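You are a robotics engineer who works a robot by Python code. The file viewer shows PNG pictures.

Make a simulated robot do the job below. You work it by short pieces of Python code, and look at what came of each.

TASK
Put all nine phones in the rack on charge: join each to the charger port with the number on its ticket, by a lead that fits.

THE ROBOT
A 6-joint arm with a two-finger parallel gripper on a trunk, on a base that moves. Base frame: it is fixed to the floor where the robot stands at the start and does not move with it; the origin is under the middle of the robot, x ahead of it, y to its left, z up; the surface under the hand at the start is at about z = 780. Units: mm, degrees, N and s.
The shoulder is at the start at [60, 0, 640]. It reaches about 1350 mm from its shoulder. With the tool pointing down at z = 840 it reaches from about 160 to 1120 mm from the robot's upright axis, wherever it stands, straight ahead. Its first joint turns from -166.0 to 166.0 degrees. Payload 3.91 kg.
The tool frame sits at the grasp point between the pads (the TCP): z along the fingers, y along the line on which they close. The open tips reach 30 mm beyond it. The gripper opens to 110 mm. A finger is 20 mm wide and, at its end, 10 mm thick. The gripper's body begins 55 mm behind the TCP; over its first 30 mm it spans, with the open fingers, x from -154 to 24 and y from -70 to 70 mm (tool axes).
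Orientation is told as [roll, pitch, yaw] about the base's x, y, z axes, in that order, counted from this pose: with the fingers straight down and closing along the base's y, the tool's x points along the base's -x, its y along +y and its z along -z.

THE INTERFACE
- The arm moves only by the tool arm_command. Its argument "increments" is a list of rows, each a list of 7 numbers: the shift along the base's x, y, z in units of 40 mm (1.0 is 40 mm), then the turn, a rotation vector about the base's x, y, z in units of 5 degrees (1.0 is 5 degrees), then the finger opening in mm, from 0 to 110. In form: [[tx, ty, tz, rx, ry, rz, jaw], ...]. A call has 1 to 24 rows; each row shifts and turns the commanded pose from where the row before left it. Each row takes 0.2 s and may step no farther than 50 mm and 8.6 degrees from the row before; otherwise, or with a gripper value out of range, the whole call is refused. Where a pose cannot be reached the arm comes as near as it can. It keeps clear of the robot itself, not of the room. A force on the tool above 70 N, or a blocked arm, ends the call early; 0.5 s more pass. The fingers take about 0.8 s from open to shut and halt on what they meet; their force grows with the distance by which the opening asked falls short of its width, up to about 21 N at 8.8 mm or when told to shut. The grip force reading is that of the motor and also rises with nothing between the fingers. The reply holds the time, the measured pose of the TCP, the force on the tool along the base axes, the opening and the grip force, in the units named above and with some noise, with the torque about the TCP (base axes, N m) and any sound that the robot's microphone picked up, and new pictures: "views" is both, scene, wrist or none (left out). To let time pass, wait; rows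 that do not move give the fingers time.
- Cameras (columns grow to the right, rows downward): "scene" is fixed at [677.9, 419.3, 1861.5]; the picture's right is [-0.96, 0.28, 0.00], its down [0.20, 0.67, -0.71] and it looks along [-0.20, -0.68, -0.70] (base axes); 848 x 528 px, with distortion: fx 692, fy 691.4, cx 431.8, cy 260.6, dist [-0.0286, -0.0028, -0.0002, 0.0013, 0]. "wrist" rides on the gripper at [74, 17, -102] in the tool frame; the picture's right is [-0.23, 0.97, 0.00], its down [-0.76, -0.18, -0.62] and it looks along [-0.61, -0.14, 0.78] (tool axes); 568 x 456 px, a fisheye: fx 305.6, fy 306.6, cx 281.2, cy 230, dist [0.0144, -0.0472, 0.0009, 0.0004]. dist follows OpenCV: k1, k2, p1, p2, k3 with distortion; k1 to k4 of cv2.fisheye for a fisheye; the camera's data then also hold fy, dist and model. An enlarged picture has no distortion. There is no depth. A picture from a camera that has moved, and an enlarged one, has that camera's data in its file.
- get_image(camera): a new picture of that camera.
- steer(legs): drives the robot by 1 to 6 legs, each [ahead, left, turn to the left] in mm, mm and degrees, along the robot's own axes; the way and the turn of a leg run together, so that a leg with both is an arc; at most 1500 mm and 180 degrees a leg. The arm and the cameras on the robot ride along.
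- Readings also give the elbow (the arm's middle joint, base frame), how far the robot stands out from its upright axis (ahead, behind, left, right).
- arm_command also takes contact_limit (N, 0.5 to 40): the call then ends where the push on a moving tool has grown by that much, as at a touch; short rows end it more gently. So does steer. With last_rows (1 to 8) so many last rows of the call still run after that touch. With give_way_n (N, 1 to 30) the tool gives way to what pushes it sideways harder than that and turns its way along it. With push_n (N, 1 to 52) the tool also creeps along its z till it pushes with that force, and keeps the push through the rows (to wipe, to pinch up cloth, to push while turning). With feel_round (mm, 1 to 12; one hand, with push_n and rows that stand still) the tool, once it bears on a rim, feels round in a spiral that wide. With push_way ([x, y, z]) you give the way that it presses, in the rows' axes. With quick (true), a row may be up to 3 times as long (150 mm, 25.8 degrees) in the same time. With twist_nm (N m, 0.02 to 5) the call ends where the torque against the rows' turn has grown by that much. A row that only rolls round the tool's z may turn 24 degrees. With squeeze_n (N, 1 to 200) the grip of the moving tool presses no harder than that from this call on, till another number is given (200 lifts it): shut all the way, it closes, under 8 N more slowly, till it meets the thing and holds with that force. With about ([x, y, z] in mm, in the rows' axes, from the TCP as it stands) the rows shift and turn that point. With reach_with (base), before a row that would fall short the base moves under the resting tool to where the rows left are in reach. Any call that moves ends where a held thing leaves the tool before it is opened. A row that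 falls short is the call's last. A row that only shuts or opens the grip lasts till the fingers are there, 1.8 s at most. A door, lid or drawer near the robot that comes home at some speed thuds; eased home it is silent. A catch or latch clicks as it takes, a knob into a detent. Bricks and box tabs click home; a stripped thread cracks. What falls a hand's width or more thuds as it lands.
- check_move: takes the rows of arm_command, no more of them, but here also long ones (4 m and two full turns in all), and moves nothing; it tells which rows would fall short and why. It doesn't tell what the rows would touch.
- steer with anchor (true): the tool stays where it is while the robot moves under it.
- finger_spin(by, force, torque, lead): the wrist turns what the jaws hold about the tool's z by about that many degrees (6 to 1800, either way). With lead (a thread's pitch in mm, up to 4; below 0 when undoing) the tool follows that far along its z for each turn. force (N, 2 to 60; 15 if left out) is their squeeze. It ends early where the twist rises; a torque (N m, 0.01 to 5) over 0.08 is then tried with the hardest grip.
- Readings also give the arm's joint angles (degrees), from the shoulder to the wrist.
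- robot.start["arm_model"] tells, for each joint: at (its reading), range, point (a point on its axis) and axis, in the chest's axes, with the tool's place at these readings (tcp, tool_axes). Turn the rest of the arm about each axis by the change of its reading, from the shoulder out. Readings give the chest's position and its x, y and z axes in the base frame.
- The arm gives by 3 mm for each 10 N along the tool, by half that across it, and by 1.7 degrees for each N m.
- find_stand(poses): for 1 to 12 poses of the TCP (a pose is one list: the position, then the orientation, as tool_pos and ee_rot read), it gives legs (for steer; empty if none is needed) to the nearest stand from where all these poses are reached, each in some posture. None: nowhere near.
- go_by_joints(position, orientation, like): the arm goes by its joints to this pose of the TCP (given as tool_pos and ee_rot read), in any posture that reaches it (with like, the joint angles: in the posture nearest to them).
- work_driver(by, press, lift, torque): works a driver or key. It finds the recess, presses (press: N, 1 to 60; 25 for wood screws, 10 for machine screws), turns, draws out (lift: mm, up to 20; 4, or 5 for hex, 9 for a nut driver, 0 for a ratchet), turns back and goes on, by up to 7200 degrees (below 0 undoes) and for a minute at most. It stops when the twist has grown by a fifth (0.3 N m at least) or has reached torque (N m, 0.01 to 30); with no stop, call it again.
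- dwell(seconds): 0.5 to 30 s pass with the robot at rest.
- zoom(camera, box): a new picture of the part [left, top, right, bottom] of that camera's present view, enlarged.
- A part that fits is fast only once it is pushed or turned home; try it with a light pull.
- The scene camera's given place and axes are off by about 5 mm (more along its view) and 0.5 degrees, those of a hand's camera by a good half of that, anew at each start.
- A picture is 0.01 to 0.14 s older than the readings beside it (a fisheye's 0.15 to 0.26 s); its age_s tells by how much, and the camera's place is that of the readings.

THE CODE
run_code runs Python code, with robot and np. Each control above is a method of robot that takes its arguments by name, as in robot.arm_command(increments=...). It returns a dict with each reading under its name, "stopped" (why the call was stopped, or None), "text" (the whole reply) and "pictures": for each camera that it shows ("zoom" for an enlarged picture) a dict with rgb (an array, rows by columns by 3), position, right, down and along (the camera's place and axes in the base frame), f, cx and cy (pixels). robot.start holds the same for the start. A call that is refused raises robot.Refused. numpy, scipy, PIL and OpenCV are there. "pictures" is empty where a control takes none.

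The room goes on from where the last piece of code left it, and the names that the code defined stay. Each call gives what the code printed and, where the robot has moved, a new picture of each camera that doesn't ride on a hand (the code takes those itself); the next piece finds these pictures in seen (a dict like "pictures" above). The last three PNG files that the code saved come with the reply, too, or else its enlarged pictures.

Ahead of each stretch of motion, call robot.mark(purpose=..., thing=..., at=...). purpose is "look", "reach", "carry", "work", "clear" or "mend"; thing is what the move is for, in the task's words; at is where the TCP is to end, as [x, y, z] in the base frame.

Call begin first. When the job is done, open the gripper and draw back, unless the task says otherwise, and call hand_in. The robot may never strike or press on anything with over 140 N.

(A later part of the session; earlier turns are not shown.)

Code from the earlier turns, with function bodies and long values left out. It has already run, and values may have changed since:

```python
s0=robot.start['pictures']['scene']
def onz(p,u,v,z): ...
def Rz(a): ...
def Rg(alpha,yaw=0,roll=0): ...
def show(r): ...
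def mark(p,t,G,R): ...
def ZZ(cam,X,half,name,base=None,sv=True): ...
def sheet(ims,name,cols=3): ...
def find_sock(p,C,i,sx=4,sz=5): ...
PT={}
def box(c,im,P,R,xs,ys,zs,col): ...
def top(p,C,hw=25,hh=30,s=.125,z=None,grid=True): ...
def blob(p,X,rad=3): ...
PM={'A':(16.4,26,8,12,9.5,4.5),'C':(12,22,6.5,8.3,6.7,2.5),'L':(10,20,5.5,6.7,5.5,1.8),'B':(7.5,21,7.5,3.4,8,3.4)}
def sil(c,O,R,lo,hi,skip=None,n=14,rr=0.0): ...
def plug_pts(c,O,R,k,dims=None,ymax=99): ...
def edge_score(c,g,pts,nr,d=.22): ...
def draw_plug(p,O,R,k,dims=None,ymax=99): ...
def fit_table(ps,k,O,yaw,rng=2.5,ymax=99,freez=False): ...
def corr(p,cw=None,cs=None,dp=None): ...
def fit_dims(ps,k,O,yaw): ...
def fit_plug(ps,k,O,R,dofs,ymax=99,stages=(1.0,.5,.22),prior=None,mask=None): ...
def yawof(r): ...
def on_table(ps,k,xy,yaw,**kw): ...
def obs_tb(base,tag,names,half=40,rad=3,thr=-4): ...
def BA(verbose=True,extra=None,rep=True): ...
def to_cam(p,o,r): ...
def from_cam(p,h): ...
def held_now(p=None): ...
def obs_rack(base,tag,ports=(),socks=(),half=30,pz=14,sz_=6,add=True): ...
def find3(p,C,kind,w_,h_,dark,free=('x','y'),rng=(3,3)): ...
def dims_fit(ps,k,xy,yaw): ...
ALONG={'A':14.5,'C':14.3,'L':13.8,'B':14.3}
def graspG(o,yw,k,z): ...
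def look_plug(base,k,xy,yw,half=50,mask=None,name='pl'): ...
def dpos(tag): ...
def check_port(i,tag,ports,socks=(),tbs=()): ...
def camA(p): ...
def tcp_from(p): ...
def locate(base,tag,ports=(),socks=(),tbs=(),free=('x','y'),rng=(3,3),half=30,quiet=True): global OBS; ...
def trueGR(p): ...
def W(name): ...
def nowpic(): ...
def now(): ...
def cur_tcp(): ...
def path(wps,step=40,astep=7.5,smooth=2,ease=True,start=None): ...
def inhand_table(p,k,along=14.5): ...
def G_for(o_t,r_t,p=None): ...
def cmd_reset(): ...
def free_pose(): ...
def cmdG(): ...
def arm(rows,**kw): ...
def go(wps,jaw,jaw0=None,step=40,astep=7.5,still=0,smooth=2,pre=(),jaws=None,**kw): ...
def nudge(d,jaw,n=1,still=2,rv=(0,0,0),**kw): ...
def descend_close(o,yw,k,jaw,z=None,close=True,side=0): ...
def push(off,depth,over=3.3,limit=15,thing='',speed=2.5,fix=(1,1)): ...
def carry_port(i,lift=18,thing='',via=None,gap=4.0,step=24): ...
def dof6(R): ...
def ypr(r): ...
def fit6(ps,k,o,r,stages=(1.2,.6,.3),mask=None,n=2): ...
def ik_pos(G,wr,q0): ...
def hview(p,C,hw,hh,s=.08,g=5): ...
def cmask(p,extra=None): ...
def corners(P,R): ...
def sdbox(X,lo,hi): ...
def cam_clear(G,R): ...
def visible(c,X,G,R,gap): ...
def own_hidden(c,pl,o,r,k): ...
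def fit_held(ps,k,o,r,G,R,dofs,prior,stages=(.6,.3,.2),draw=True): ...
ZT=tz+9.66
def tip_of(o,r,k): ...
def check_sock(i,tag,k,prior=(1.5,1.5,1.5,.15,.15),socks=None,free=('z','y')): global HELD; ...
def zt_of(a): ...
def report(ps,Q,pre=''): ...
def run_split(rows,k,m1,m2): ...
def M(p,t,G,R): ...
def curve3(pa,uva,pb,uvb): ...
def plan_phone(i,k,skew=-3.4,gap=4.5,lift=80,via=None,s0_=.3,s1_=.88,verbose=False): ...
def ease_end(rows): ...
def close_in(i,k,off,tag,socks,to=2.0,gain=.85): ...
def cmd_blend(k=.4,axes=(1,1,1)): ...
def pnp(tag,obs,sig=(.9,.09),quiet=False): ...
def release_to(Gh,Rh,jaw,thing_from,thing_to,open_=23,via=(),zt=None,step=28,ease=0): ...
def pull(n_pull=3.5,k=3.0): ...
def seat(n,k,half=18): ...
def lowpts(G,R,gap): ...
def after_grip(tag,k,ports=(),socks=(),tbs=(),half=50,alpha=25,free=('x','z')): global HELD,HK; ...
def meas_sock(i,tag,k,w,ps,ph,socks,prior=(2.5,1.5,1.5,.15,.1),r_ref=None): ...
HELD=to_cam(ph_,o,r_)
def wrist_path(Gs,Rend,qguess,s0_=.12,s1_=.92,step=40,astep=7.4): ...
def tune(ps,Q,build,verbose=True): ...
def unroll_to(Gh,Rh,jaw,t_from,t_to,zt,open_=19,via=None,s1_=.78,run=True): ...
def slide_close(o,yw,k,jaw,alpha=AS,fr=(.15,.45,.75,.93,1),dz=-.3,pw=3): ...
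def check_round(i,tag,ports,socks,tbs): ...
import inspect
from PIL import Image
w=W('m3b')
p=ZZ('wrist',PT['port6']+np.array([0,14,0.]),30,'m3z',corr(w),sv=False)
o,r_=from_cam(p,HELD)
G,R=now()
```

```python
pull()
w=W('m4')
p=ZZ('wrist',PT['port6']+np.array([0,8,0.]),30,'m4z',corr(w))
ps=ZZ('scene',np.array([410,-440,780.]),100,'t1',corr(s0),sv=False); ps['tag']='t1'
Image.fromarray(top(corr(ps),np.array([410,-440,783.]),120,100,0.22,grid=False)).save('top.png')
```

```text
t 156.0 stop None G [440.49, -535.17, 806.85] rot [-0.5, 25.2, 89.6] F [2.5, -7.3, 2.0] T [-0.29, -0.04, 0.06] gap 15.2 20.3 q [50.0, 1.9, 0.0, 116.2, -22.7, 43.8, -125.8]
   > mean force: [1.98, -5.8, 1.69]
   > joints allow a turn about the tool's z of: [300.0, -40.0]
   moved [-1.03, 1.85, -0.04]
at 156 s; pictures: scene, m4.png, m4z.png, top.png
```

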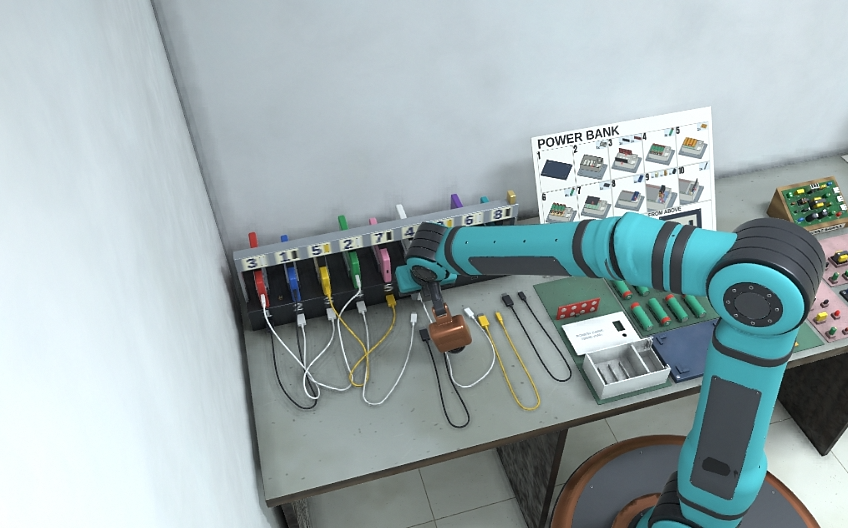

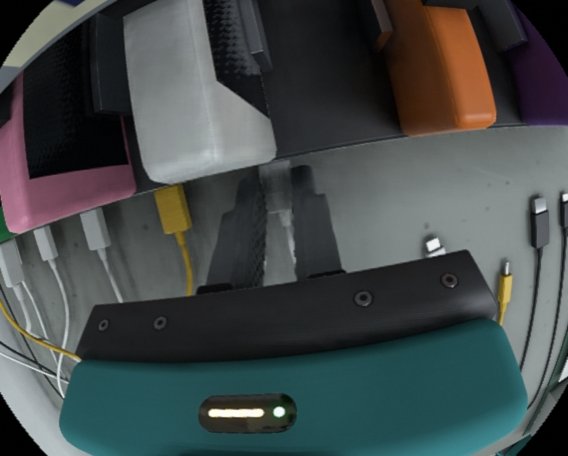

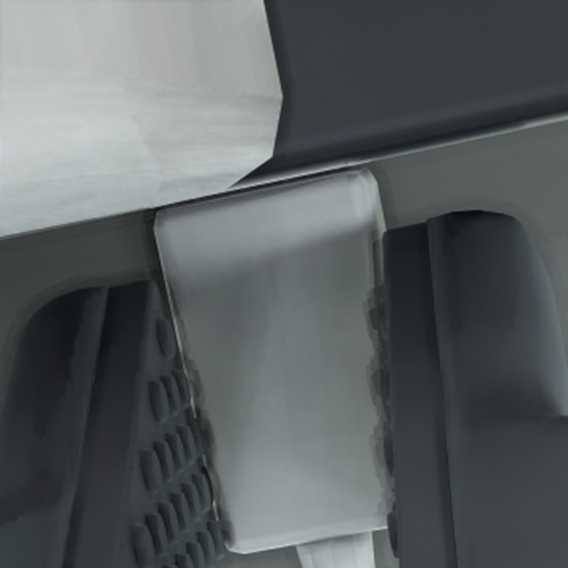

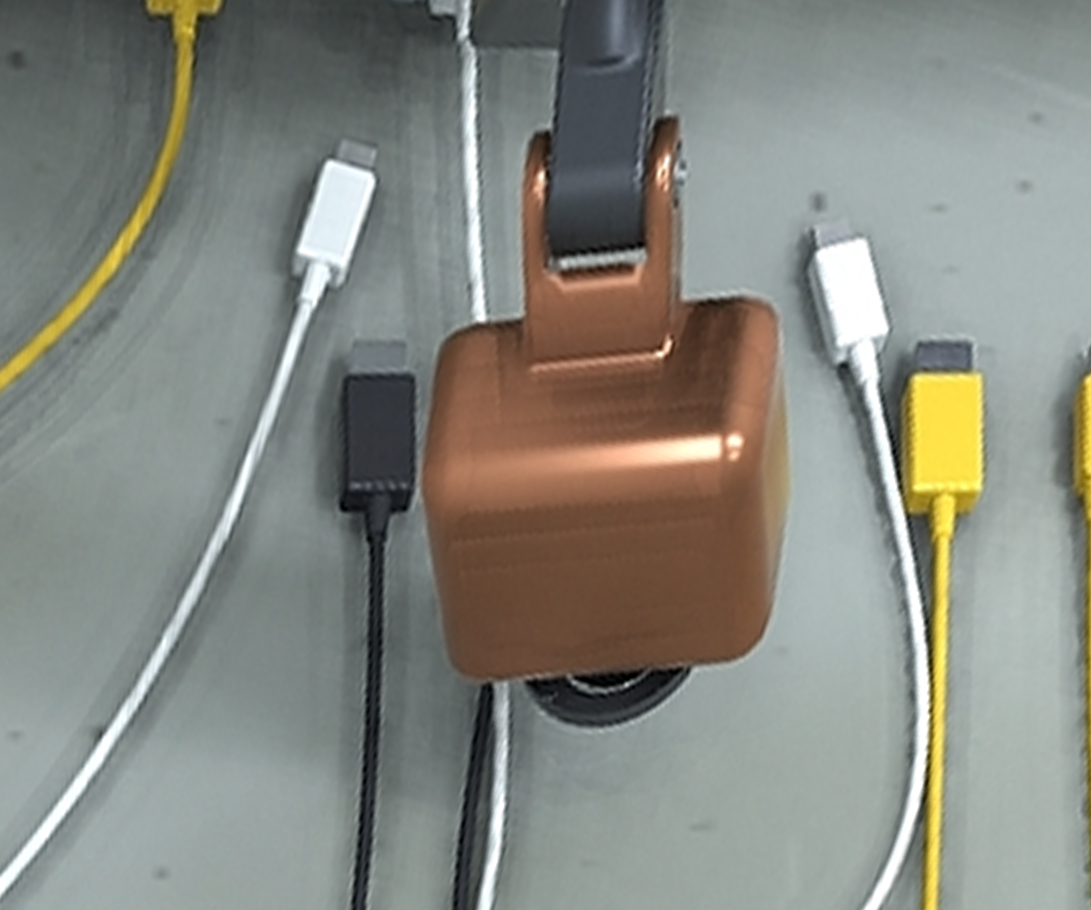

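```python
p6=ZZ('scene',np.array([447,-448,783.]),26,'t2',corr(s0),sv=False); p6['tag']='t2'
res=on_table([p6],'A',(447,-455),0); print(res[:3])
oA,yA=res[0],float(res[1])
assert abs(oA[0]-447)<2
Rh=Rg(25,yA,0); Gh=graspG(oA,yA,'A',802)
r=release_to(Gh,Rh,20,'white lead, big plug in port 6','black lead, big plug for port 7',open_=22,via=[(np.array([440,-480,830.]),Rh)])
w=W('n1')
ims=locate(w,'n1',(7,8),(5,6,7),('tb1','tb5'),free=('x','z'))
print(now()[0],cmdG())
out=look_plug(w,'A',oA[:2],yA)
p=ZZ('wrist',np.array([440,-450,783.]),65,'n1z',corr(w))
```

```text
(array([ 446.88, -455.03,  782.89]), np.float64(-0.45762942276970475), np.float32(5.2799172))
t 160.1 stop None G [457.26, -439.75, 805.67] rot [0.4, 25.0, 89.7] F [-0.3, 0.2, 0.0] T [-0.03, 0.01, -0.01] gap 20.1 0.1 q [41.6, -3.0, 0.0, 121.8, -25.9, 47.3, -115.8]
   > mean force: [-0.33, -0.25, -0.13]
   > joints allow a turn about the tool's z of: [280.0, -50.0]
   off target [-0.18, 0.42, -1.01] [-0.02, 0.27, 0.09] 8 rows
pnp [-0.23, -0.22, 0.71, -0.01, -0.01, -0.05] sd [0.41, 0.32, 0.27] res {'tb1': 0.3, 'tb5': 0.3}
[ 446.62 -440.38  801.7 ] [ 447.   -440.53  802.  ]
plug [447.03, -455.18, 782.89] -0.3 8.4
at 160 s; pictures: scene, n1.png, n1z.png
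```

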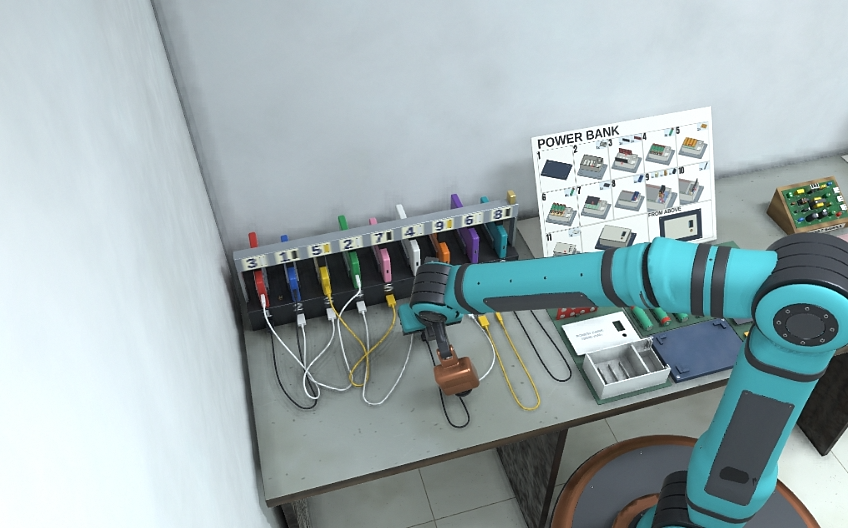

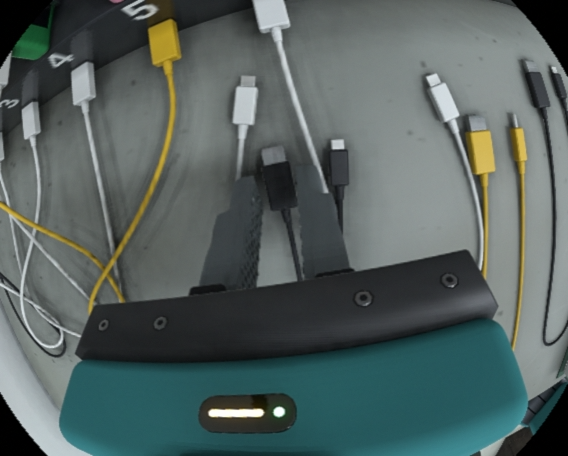

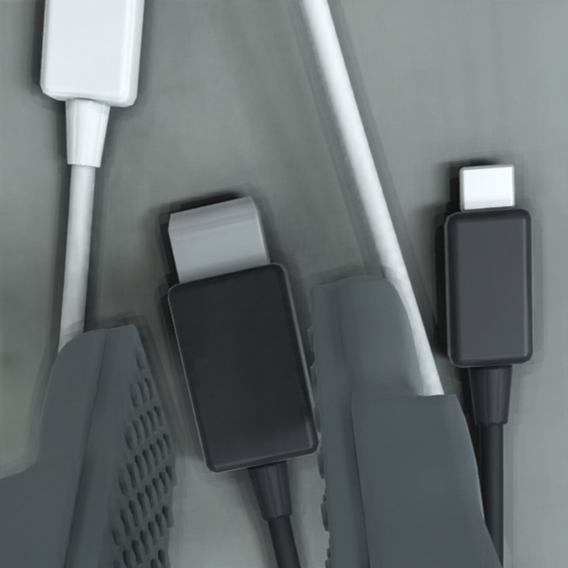

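```python
p['tag']='n1'; c=corr(p)
for uv in [(318,10),(355,150),(390,265),(430,380),(83,180),(72,320)]:
    print(uv,[np.round(onz(c,uv[0],uv[1],zz_),1).tolist() for zz_ in (780.6,786,792)])
```

```text
(318, 10) [[428.2, -485.1, 780.6], [428.1, -484.2, 786.0], [428.1, -483.2, 792.0]]
(355, 150) [[426.8, -467.2, 780.6], [426.8, -466.8, 786.0], [426.9, -466.5, 792.0]]
(390, 265) [[425.1, -451.7, 780.6], [425.1, -451.8, 786.0], [425.2, -452.0, 792.0]]
(430, 380) [[422.6, -435.4, 780.6], [422.7, -436.1, 786.0], [422.9, -436.8, 792.0]]
(83, 180) [[463.3, -471.4, 780.6], [462.2, -470.9, 786.0], [460.9, -470.4, 792.0]]
(72, 320) [[469.4, -453.6, 780.6], [468.1, -453.7, 786.0], [466.6, -453.8, 792.0]]
at 160 s; pictures: none, as the robot has not moved
```

```python
oA,yA=out[1],float(out[2])
mark('reach','black lead, big plug for port 7',graspG(oA,yA,'A',ZT-.6),Rg(25,yA,0))
descend_close(oA+np.array([0.2,0,0]),yA,'A',20,z=ZT-.5)
x=after_grip('n2','A',(7,),(6,),('tb1','tb5'))
```

```text
t 162.0 stop None G [456.17, -440.73, 792.37] rot [0.3, 24.9, 90.1] F [0.5, -2.0, 1.3] T [-0.06, -0.02, 0.0] gap 15.0 21.5 q [41.8, -2.6, 0.0, 122.7, -26.3, 45.6, -115.6]
   > mean force: [0.57, 0.35, 1.66]
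   > joints allow a turn about the tool's z of: [280.0, -50.0]
   off target [-2.0, -0.84, 0.75]
pnp [0.75, 0.21, 0.0, 0.01, -0.02, 0.03] sd [0.42, 0.3, 0.25] res {'tb1': 0.2, 'tb5': 0.1}
above touch 0.25 Fz 1.66
on table [445.77, -455.44, 782.89] yaw 0.2 tool yaw 0.0 sc 9.0 G-o [0.41, 14.15, 5.71]
HELD [-3.54, -32.93, 154.09]
at 162 s; pictures: scene, n2.png, e.png
```

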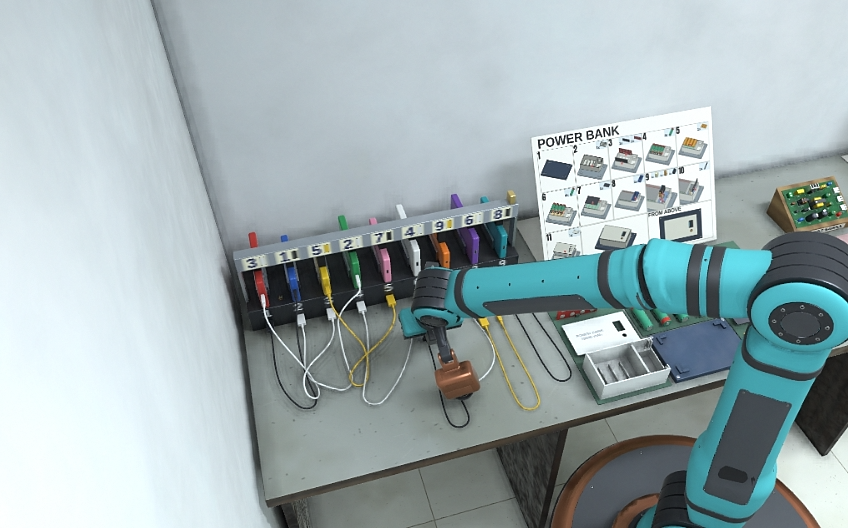

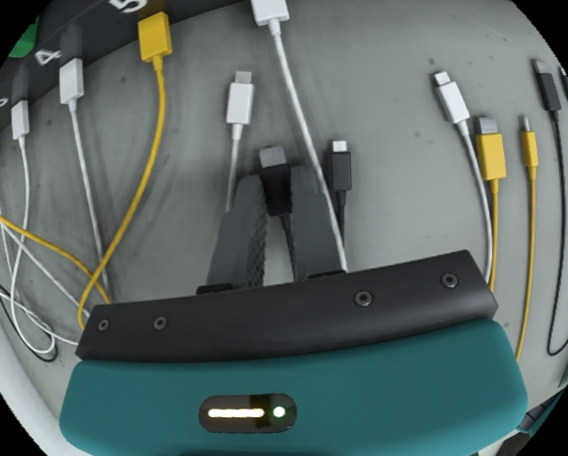

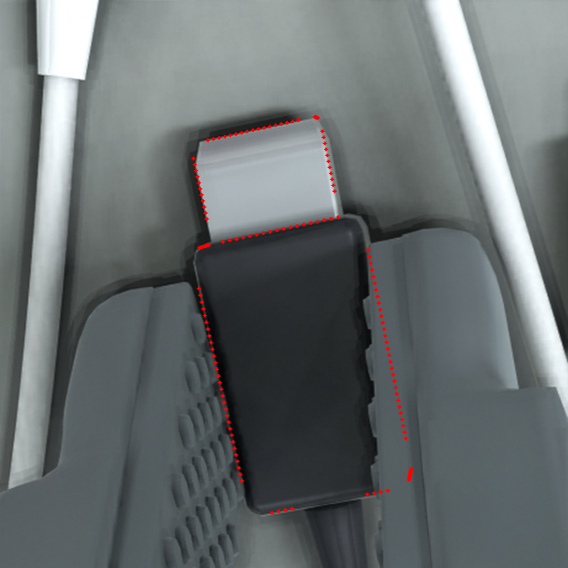

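```python
G0,R0=now()
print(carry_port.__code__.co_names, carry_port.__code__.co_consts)
carry_port(7,lift=28,thing='black lead, big plug to port 7',gap=4.5,via=[(np.array([395,-475,822.]),Rg(25,0,0))] if False else None)
off,r_=check_port(7,'n3',(7,8,9),(6,7,8),('tb4','tb5','tb1'))
```

```text
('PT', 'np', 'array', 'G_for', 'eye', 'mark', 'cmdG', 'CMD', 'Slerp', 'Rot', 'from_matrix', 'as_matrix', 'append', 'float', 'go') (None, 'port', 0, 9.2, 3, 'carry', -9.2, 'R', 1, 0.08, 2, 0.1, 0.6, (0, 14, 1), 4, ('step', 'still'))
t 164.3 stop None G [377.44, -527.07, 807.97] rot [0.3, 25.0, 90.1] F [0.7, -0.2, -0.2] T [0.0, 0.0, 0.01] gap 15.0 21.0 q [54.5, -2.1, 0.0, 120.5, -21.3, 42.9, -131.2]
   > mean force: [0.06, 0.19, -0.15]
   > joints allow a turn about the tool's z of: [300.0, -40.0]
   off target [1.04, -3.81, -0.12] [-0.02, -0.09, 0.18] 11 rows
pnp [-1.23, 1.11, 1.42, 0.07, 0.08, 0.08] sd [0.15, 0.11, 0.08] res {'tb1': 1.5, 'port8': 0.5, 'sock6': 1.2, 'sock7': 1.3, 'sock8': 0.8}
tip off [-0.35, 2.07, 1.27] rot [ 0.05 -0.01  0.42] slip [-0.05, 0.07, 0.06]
at 164 s; pictures: scene, n3.png, d.png
```

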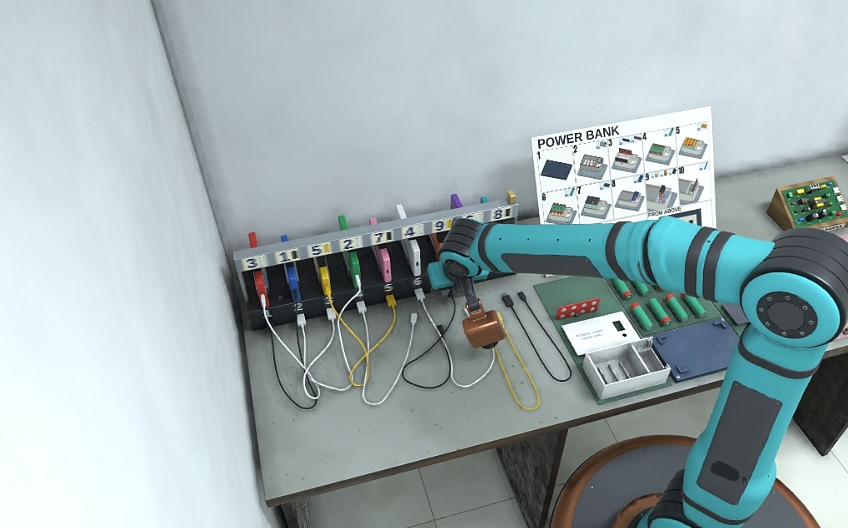

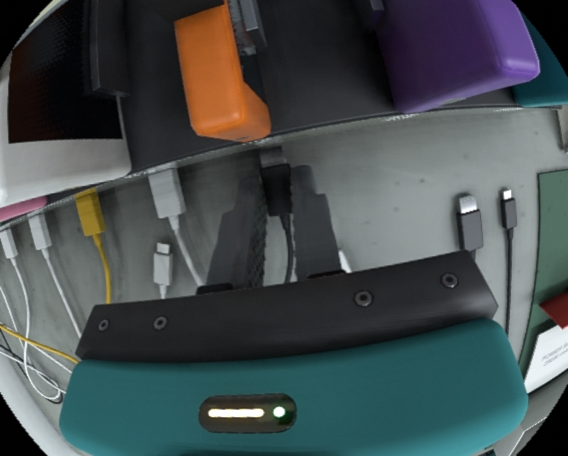

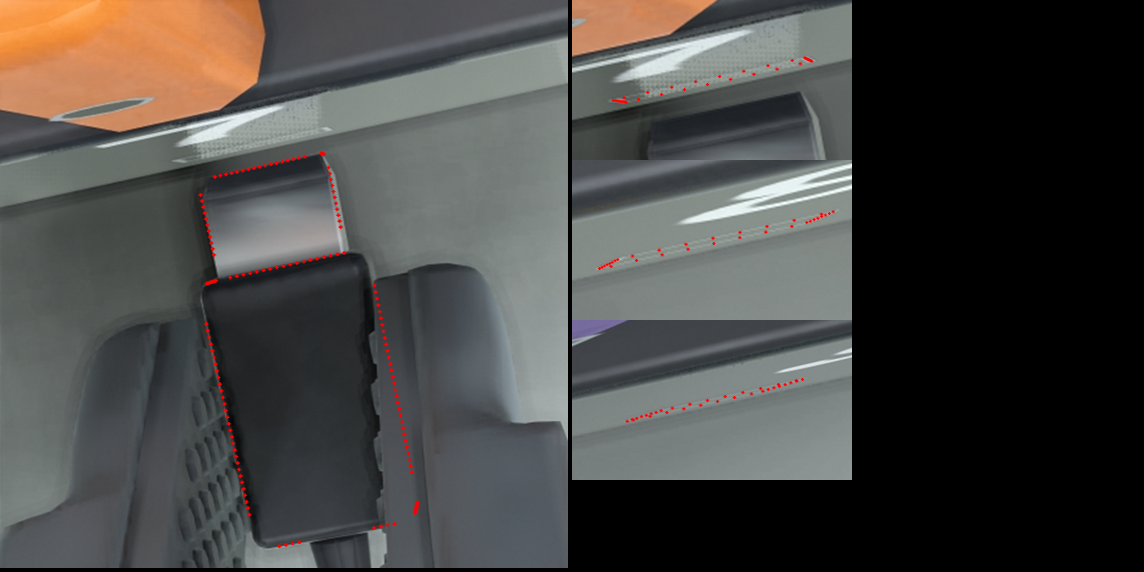

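```python
push(np.array([-0.35,2.07,1.27]),9.2,over=3,limit=15,thing='black lead, big plug into port 7')
```

```text
t 166.5 stop None G [378.39, -535.97, 805.8] rot [0.2, 24.5, 90.2] F [0.3, 9.3, 0.6] T [0.26, -0.02, 0.03] gap 15.0 21.2 q [55.2, -1.2, 0.0, 119.5, -20.4, 43.0, -132.5]
   > mean force: [0.38, 9.1, 0.08]
   > joints allow a turn about the tool's z of: [300.0, -40.0]
   went [0.15, -9.6, -2.13] needed 11.27
at 167 s; pictures: scene
```

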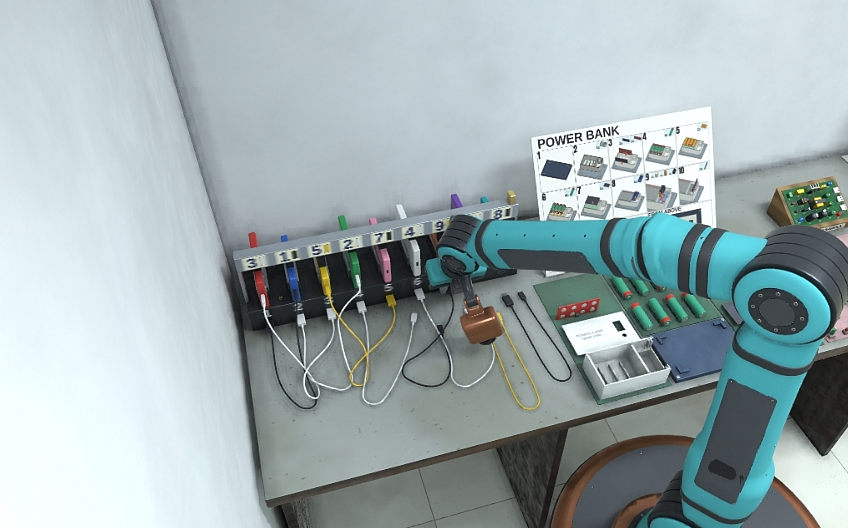

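```python
w=W('n4')
locate(w,'n4',(),(6,7,8),('tb4','tb5','tb1'),free=('x','y'))
p=ZZ('wrist',PT['port7']+np.array([0,8,0.]),30,'n4z',corr(w)); p['tag']='n4'
o,r_=from_cam(p,HELD); print(o-PT['port7'], now()[0], cmdG())
```

```text
pnp [-0.53, -0.09, 1.64, 0.01, -0.09, 0.01] sd [0.36, 0.15, 0.35] res {'tb5': 4.2, 'tb1': 0.3, 'sock8': 0.4}
[-0.53  1.6   0.7 ] [ 367.44 -536.4   804.4 ] [ 368.38 -538.52  802.29]
at 167 s; pictures: n4.png, n4z.png
```

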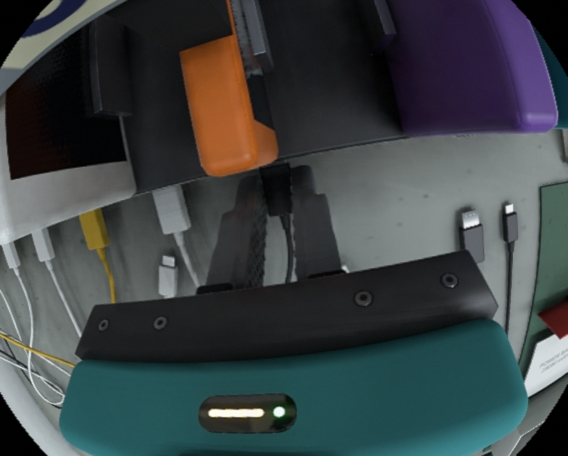

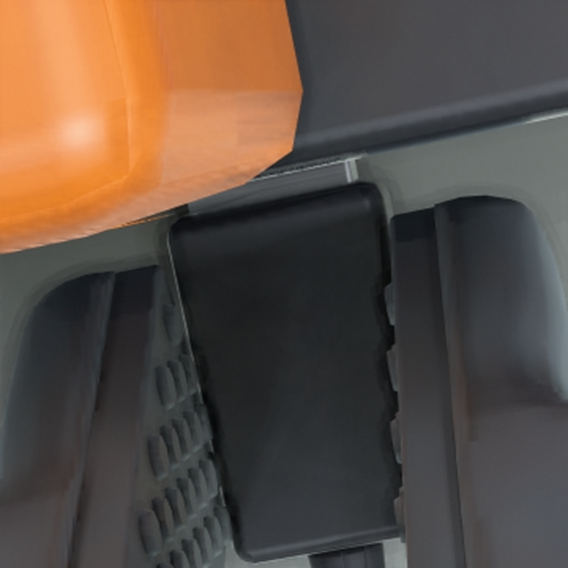

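```python
def press_on(d,thing,limit=9,n=2):
    G,R=now(); mark('work',thing,G+np.array([0,-d,0]),R)
    r=arm([[0,-d/n/40,0,0,0,0,0]]*n+[[0]*7]*3,contact_limit=limit); show(r); return r
r=press_on(2.6,'black lead, big plug into port 7')
w=W('n5')
p=ZZ('wrist',PT['port7']+np.array([0,8,0.]),30,'n5z',corr(w))
```

```text
t 167.7 stop None G [378.91, -536.58, 805.67] rot [0.2, 24.3, 90.3] F [2.0, 10.9, -2.4] T [0.39, -0.05, 0.06] gap 15.0 20.3 q [55.4, -1.0, 0.0, 119.3, -20.0, 43.0, -133.2]
   > mean force: [1.13, 10.77, -1.99]
   > joints allow a turn about the tool's z of: [300.0, -40.0]
   > heard: snap
at 168 s; pictures: scene, n5.png, n5z.png
```

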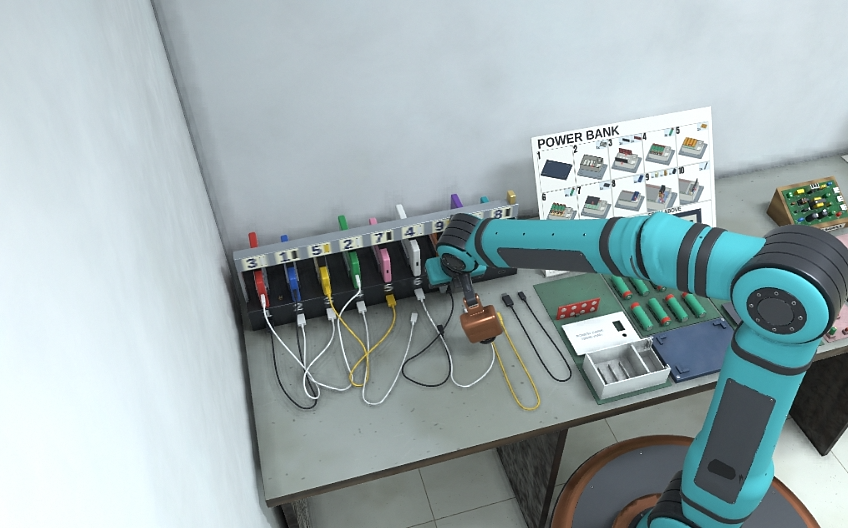

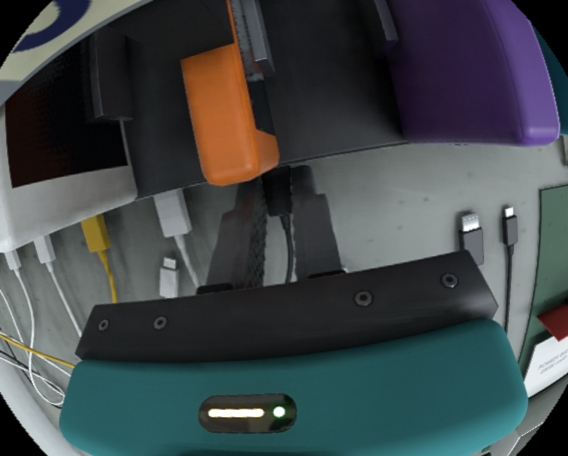

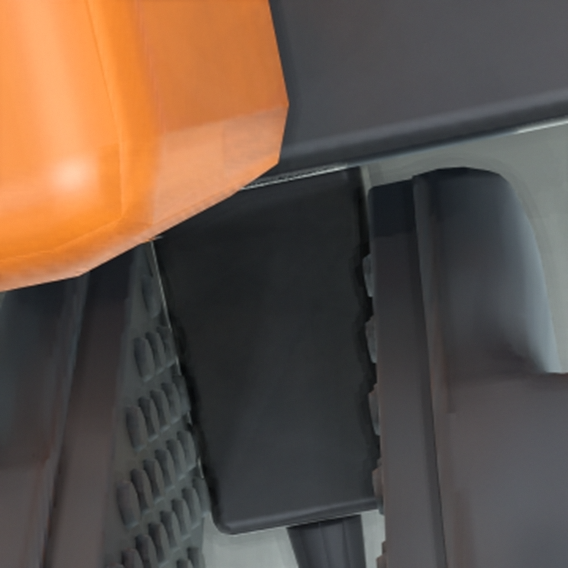

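```python
pull()
ps=ZZ('scene',np.array([430,-440,780.]),85,'t1',corr(s0),sv=False); ps['tag']='t1'
Image.fromarray(top(corr(ps),np.array([430,-430,783.]),100,100,0.2,grid=False)).save('top.png')
p6=ZZ('scene',np.array([415,-445,783.]),35,'t2',corr(s0)); p6['tag']='t2'
```

```text
t 168.8 stop None G [378.81, -537.49, 806.22] rot [0.2, 25.2, 90.3] F [2.0, -5.1, 0.8] T [-0.19, -0.04, 0.07] gap 15.0 21.2 q [55.0, -1.3, 0.0, 119.8, -21.4, 42.2, -131.7]
   > mean force: [2.37, -5.12, 0.99]
   > joints allow a turn about the tool's z of: [300.0, -40.0]
   moved [-0.77, 0.82, -0.66]
at 169 s; pictures: scene, top.png, t2.png
```

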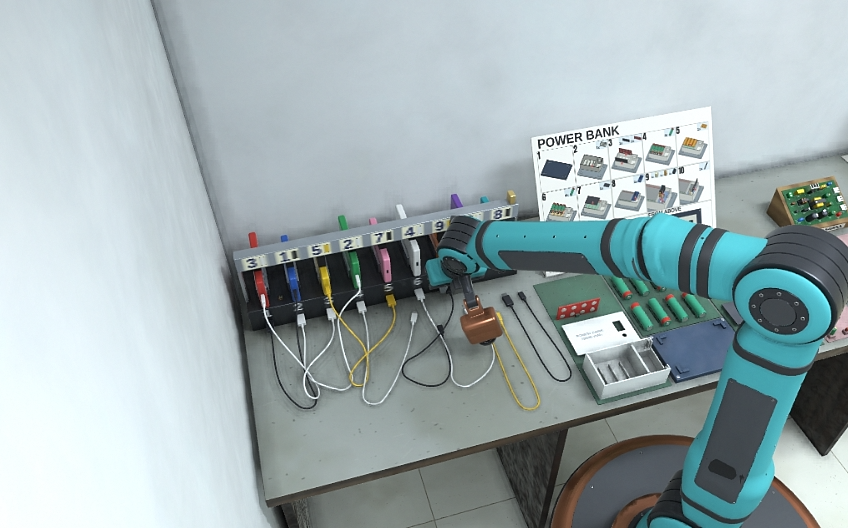

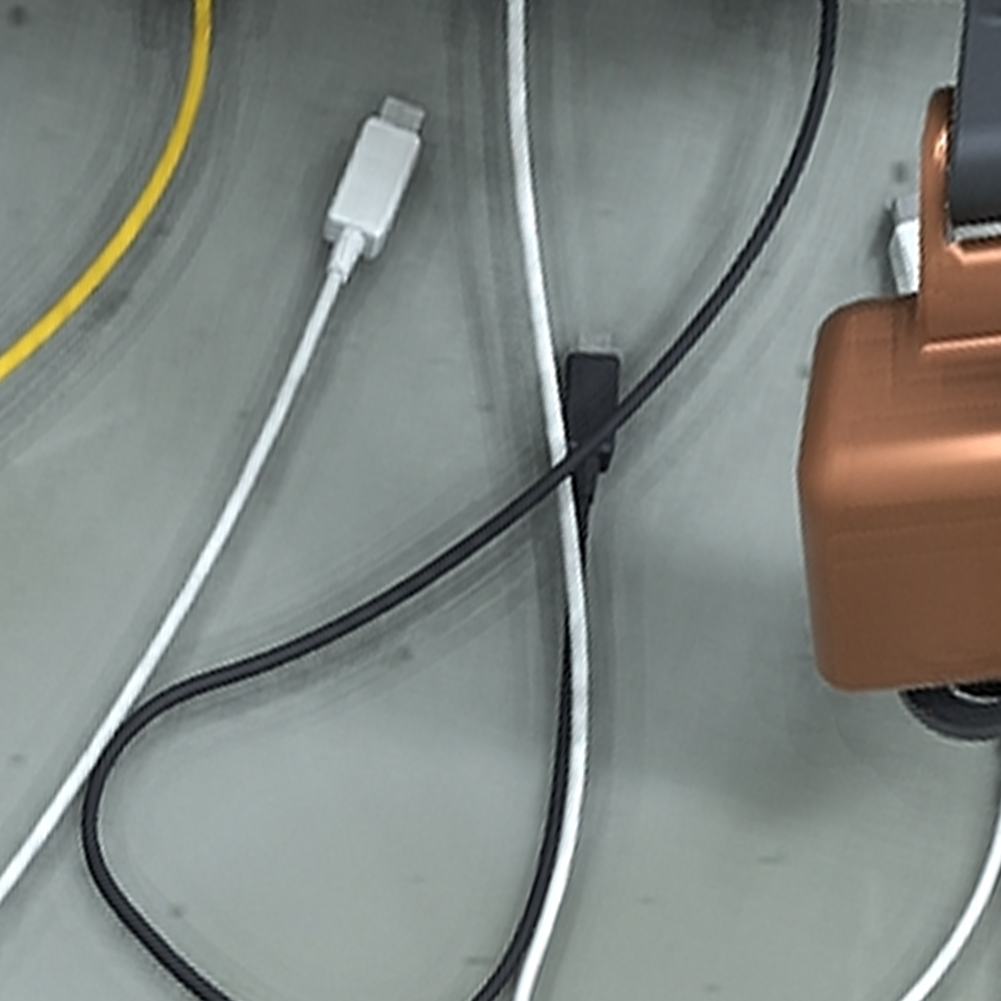

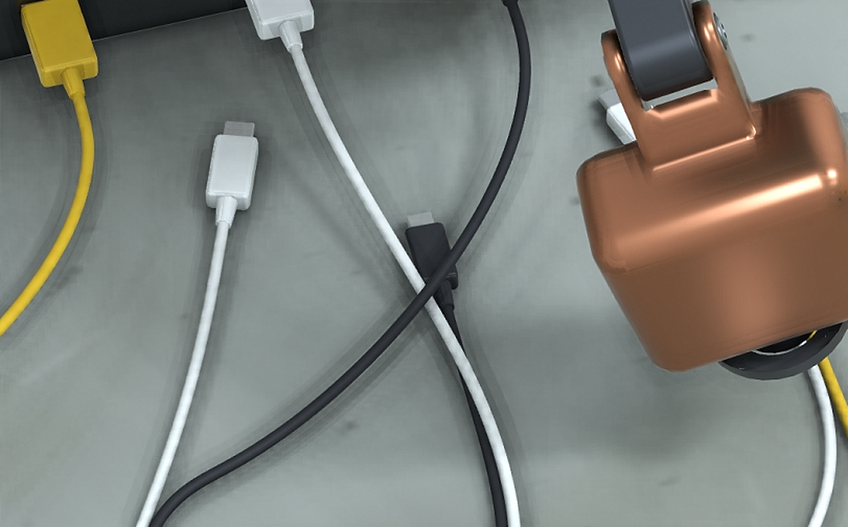

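```python
print(PM,ALONG)
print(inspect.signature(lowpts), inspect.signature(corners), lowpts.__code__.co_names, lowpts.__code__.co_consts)
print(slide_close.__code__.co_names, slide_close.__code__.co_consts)
print(zt_of(29), zt_of(25))
pz=ZZ('scene',np.array([412,-452,783.]),20,'t3',corr(s0),sv=False); pz['tag']='t3'
res=on_table([pz],'L',(412,-457),0); print(res[:3])
Image.fromarray(draw_plug(pz,res[0],Rz(res[1]),'L')).save('d.png')
print(corners(np.array([412,-444,zt_of(29)]),Rg(29,0,0)))
```

```text
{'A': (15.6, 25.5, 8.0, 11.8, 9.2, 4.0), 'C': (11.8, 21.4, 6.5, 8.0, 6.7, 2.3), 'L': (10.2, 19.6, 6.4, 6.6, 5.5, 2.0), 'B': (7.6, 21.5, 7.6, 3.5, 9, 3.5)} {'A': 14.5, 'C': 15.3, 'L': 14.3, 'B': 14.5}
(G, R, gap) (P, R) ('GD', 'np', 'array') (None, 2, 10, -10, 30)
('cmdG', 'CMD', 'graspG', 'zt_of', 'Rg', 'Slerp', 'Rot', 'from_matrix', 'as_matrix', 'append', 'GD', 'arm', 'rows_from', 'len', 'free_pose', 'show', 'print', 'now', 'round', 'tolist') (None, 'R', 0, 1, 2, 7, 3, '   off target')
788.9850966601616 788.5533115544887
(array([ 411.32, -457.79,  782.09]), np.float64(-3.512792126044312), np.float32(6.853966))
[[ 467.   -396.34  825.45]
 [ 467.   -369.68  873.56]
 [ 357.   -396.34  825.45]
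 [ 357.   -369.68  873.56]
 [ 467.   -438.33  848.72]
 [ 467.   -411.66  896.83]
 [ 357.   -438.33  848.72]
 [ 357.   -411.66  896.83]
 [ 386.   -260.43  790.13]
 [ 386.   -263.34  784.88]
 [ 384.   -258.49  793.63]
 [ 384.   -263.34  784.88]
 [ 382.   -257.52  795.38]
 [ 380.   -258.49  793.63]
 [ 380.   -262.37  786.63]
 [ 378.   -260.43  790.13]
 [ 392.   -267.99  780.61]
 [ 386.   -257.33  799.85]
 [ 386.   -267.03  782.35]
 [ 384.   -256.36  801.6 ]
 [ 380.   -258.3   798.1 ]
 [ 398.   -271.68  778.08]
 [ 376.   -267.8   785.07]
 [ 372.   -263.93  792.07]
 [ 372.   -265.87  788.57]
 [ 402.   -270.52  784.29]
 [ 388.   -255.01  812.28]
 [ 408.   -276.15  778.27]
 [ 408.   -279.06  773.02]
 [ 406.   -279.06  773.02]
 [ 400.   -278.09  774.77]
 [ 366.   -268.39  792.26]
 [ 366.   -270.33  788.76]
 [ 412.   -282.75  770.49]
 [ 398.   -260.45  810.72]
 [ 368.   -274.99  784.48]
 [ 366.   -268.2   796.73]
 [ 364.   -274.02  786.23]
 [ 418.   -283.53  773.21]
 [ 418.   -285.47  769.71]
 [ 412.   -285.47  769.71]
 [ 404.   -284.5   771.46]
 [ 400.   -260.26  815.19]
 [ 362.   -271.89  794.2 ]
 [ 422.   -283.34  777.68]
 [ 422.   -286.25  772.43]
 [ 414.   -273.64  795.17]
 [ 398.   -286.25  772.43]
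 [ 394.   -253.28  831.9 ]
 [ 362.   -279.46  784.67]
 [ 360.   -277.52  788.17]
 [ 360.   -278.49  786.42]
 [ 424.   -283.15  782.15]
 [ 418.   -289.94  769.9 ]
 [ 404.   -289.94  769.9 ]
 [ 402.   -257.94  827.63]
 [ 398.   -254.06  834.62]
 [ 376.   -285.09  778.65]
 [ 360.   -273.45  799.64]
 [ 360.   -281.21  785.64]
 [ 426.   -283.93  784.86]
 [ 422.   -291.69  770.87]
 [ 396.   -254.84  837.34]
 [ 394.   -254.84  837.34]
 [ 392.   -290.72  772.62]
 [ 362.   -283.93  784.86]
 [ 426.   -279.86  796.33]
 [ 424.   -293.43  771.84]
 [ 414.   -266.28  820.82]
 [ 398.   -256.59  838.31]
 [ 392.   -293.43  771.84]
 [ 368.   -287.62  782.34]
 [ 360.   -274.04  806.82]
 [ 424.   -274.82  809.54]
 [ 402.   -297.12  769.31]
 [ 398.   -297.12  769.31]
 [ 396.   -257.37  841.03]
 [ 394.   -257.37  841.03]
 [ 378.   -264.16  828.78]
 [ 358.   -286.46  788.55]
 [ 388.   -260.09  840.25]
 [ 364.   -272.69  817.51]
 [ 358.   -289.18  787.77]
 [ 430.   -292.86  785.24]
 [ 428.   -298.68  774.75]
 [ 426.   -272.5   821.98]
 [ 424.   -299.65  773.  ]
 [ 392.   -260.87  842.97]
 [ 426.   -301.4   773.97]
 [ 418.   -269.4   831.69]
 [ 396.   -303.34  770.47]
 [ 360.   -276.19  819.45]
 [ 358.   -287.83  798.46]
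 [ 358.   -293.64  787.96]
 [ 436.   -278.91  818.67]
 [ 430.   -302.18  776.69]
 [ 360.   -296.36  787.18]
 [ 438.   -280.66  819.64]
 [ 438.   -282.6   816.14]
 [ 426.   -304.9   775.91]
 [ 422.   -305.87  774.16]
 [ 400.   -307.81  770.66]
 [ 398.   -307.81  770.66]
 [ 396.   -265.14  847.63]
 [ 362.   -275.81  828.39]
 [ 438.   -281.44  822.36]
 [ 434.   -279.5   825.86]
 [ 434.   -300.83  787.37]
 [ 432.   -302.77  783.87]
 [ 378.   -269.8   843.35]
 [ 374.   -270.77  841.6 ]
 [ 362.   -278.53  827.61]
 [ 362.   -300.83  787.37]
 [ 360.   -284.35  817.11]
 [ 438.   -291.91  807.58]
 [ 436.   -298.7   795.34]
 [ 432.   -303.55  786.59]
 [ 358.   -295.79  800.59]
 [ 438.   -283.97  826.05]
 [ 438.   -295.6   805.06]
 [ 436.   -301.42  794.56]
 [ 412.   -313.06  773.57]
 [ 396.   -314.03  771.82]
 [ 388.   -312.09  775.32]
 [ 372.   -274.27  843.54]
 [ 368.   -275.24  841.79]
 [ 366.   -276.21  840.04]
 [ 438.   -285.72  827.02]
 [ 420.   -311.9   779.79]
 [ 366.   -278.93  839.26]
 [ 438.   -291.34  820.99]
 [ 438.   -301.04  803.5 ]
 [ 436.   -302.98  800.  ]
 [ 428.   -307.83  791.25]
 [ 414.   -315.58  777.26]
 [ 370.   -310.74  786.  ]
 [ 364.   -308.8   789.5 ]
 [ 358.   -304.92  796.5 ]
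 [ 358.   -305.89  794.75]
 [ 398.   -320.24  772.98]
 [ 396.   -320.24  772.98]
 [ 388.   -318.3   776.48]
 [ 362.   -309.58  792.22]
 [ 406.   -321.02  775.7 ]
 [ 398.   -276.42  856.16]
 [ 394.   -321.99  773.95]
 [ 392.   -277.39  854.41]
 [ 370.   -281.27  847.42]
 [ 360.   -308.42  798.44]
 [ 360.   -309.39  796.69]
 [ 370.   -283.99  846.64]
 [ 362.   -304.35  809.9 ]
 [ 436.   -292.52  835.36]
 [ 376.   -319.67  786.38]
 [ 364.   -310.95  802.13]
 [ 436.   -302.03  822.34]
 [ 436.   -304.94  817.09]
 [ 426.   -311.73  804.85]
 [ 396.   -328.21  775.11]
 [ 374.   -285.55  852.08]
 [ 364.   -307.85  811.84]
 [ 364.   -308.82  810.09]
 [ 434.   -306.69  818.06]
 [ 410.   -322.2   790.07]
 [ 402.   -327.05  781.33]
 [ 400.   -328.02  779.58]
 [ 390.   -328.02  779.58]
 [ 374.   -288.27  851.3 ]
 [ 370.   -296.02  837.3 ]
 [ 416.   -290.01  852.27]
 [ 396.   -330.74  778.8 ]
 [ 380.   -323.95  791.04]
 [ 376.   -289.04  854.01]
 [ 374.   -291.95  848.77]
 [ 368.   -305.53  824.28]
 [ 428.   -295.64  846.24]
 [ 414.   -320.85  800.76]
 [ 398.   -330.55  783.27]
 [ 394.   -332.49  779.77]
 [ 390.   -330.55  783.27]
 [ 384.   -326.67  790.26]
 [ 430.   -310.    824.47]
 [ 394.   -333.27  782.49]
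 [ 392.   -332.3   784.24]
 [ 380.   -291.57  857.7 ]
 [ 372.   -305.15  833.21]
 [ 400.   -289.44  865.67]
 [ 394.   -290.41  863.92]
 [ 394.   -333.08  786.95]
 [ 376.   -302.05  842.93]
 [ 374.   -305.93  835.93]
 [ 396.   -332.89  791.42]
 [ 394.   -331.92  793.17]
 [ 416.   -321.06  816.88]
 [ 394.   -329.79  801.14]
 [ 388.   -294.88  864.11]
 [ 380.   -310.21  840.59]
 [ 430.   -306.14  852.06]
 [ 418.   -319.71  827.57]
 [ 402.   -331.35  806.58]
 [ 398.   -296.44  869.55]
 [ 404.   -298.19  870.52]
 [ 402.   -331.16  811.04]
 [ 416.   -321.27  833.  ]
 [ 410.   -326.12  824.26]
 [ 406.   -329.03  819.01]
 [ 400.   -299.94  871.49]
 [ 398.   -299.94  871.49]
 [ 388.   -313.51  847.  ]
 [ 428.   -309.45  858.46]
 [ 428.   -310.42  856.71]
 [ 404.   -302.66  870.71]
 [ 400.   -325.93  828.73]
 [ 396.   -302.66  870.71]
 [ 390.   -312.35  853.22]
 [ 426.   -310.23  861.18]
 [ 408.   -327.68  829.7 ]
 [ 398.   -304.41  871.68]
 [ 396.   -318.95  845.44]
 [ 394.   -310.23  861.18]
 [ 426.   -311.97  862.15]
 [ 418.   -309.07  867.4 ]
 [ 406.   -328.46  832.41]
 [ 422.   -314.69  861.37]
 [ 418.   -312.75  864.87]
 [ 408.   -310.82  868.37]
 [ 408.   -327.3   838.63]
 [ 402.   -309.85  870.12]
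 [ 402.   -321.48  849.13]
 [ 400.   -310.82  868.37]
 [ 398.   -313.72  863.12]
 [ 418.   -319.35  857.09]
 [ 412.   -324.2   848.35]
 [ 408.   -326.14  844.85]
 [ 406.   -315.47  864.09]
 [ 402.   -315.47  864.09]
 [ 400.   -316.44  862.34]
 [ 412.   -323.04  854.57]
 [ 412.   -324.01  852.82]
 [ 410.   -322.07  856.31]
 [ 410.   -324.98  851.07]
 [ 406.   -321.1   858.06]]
at 169 s; pictures: d.png
```

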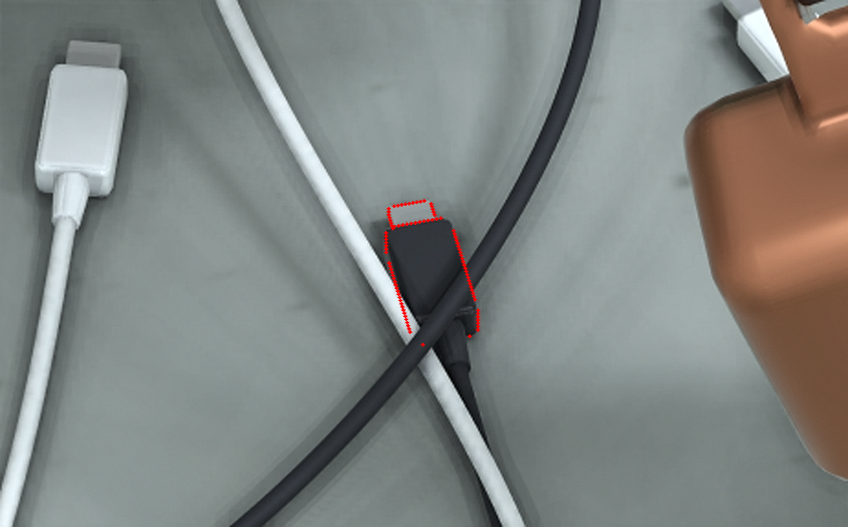

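```python
o6,y6=res[0].copy(),float(res[1])
Rh=Rg(29,y6,0); back=Rz(y6)@np.array([0,1.,0]); side=Rz(y6)@np.array([1.,0,0])
Gg=graspG(o6,y6,'L',zt_of(29)); Gf=Gg-33*back; Gl=Gf-8*side
Gh=Gl+np.array([0,0,19.]); print(Gg,Gf,Gl,Gh)
r=release_to(Gh,Rh,12,'black lead, big plug in port 7','black lead, small plug for phone 5',open_=22,zt=zt_of(29))
w=W('o1')
ims=locate(w,'o1',(8,),(6,7,8),('tb1','tb4','tb5'),free=('x','z'))
print(now()[0],cmdG())
p=ZZ('wrist',np.array([402,-470,783.]),60,'o1z',corr(w)); p['tag']='o1'
```

```text
[ 412.2  -443.52  788.99] [ 410.18 -476.45  788.99] [ 402.19 -475.96  788.99] [ 402.19 -475.96  807.99]
t 172.5 stop None G [413.75, -474.49, 809.59] rot [0.0, 28.9, 86.4] F [-0.2, 0.8, 0.1] T [0.0, 0.01, 0.01] gap 12.3 0.1 q [46.3, -4.2, 0.0, 123.1, -30.5, 44.6, -113.8]
   > mean force: [0.01, 0.15, -0.24]
   > joints allow a turn about the tool's z of: [280.0, -50.0]
   off target [1.24, -1.39, -0.04] [0.03, -0.0, -0.1] 7 rows
pnp [-0.11, 1.43, -0.59, 0.01, 0.06, 0.04] sd [0.27, 0.23, 0.15] res {'tb4': 1.3, 'tb5': 0.7, 'port8': 0.2, 'sock6': 0.2}
[ 403.17 -475.88  807.34] [ 402.19 -475.96  807.99]
at 173 s; pictures: scene, o1.png, o1z.png
```

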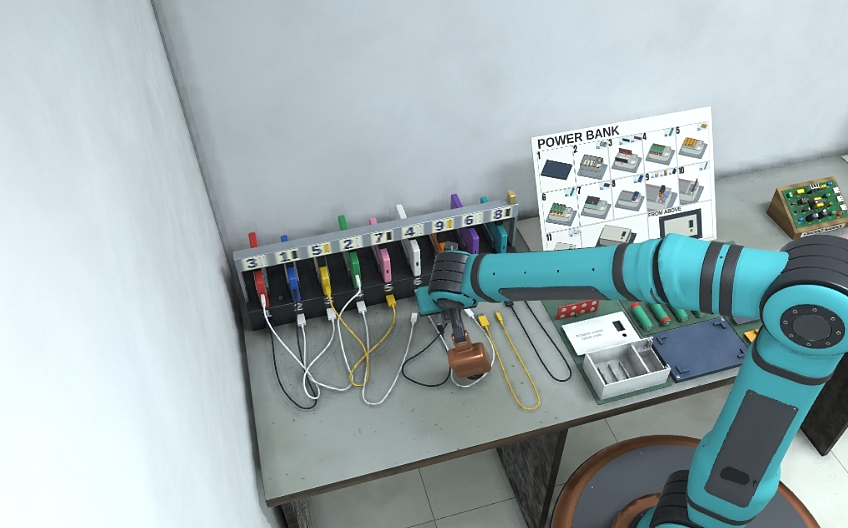

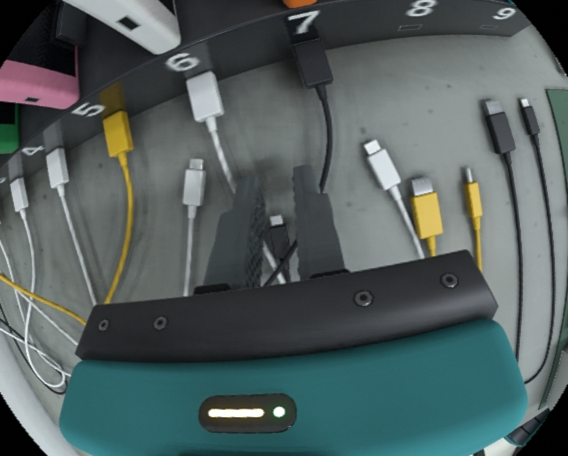

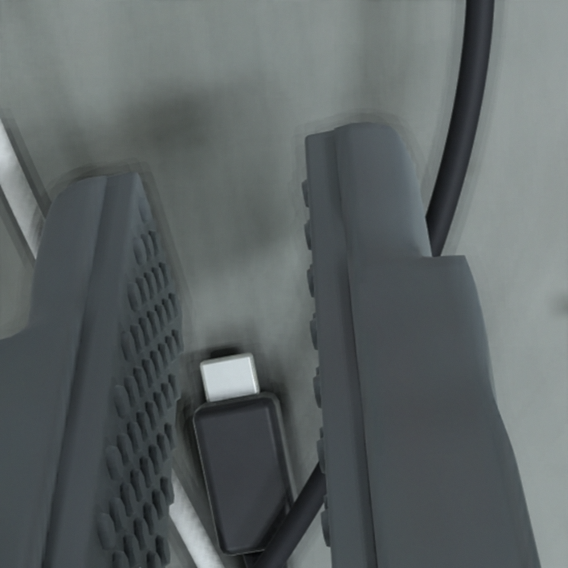

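```python
print(np.round(curve3(p,[(480,5),(475,70),(462,140),(437,240),(320,478),(285,535),(262,565)],p6,[(515,5),(524,50),(520,110),(503,170),(475,225),(445,270),(425,298),(385,342),(330,393)]),1))
print(np.round(curve3(p,[(3,155),(33,245),(178,497),(208,555)],p6,[(295,55),(330,135),(375,210),(415,280),(450,340),(480,400)]),1))
out=look_plug(w,'L',o6[:2],y6,half=30)
```

```text
[[ 371.4 -495.2  802.5    0.3]
 [ 373.7 -488.5  807.2    0.1]
 [ 376.4 -481.9  800.5    0.1]
 [ 381.6 -471.8  797.2    0.4]
 [ 402.5 -446.3  789.5    0.5]
 [ 408.7 -440.1  789.     0.6]
 [ 412.7 -436.8  788.2    0.3]]
[[ 428.9 -494.4  794.2    0.8]
 [ 428.3 -483.3  794.8    0.8]
 [ 421.1 -447.8  787.5    0.3]
 [ 419.5 -439.2  786.5    0.7]]
plug [411.94, -457.67, 782.09] -9.2 7.9
at 173 s; pictures: 945_zoom.png
```

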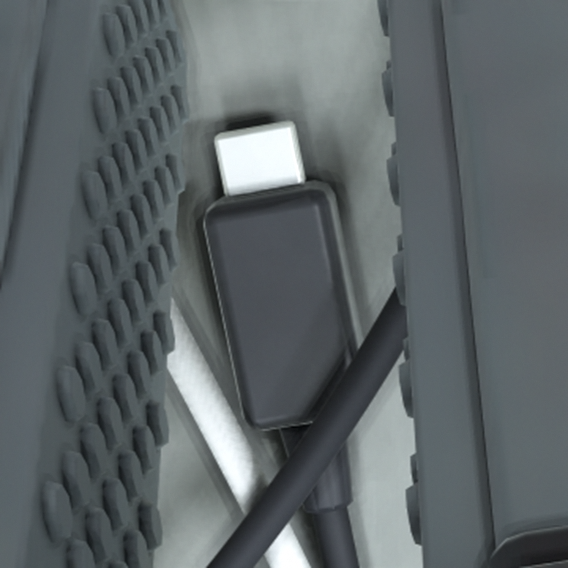

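```python
pw_=out[0]
res=on_table([pw_,pz],'L',(411.6,-457.7),-6); print(res[:3])
res1=on_table([pw_],'L',(411.6,-457.7),-6); print(res1[:3])
sheet([draw_plug(pw_,res[0],Rz(res[1]),'L'),draw_plug(pw_,res1[0],Rz(res1[1]),'L'),draw_plug(pz,res[0],Rz(res[1]),'L')],'d.png',2)
```

```text
(array([ 411.42, -457.64,  782.09]), np.float64(-2.60345503728323), np.float32(7.418189))
(array([ 411.93, -457.68,  782.09]), np.float64(-9.153111908837566), np.float32(7.5848947))
at 173 s; pictures: d.png
```

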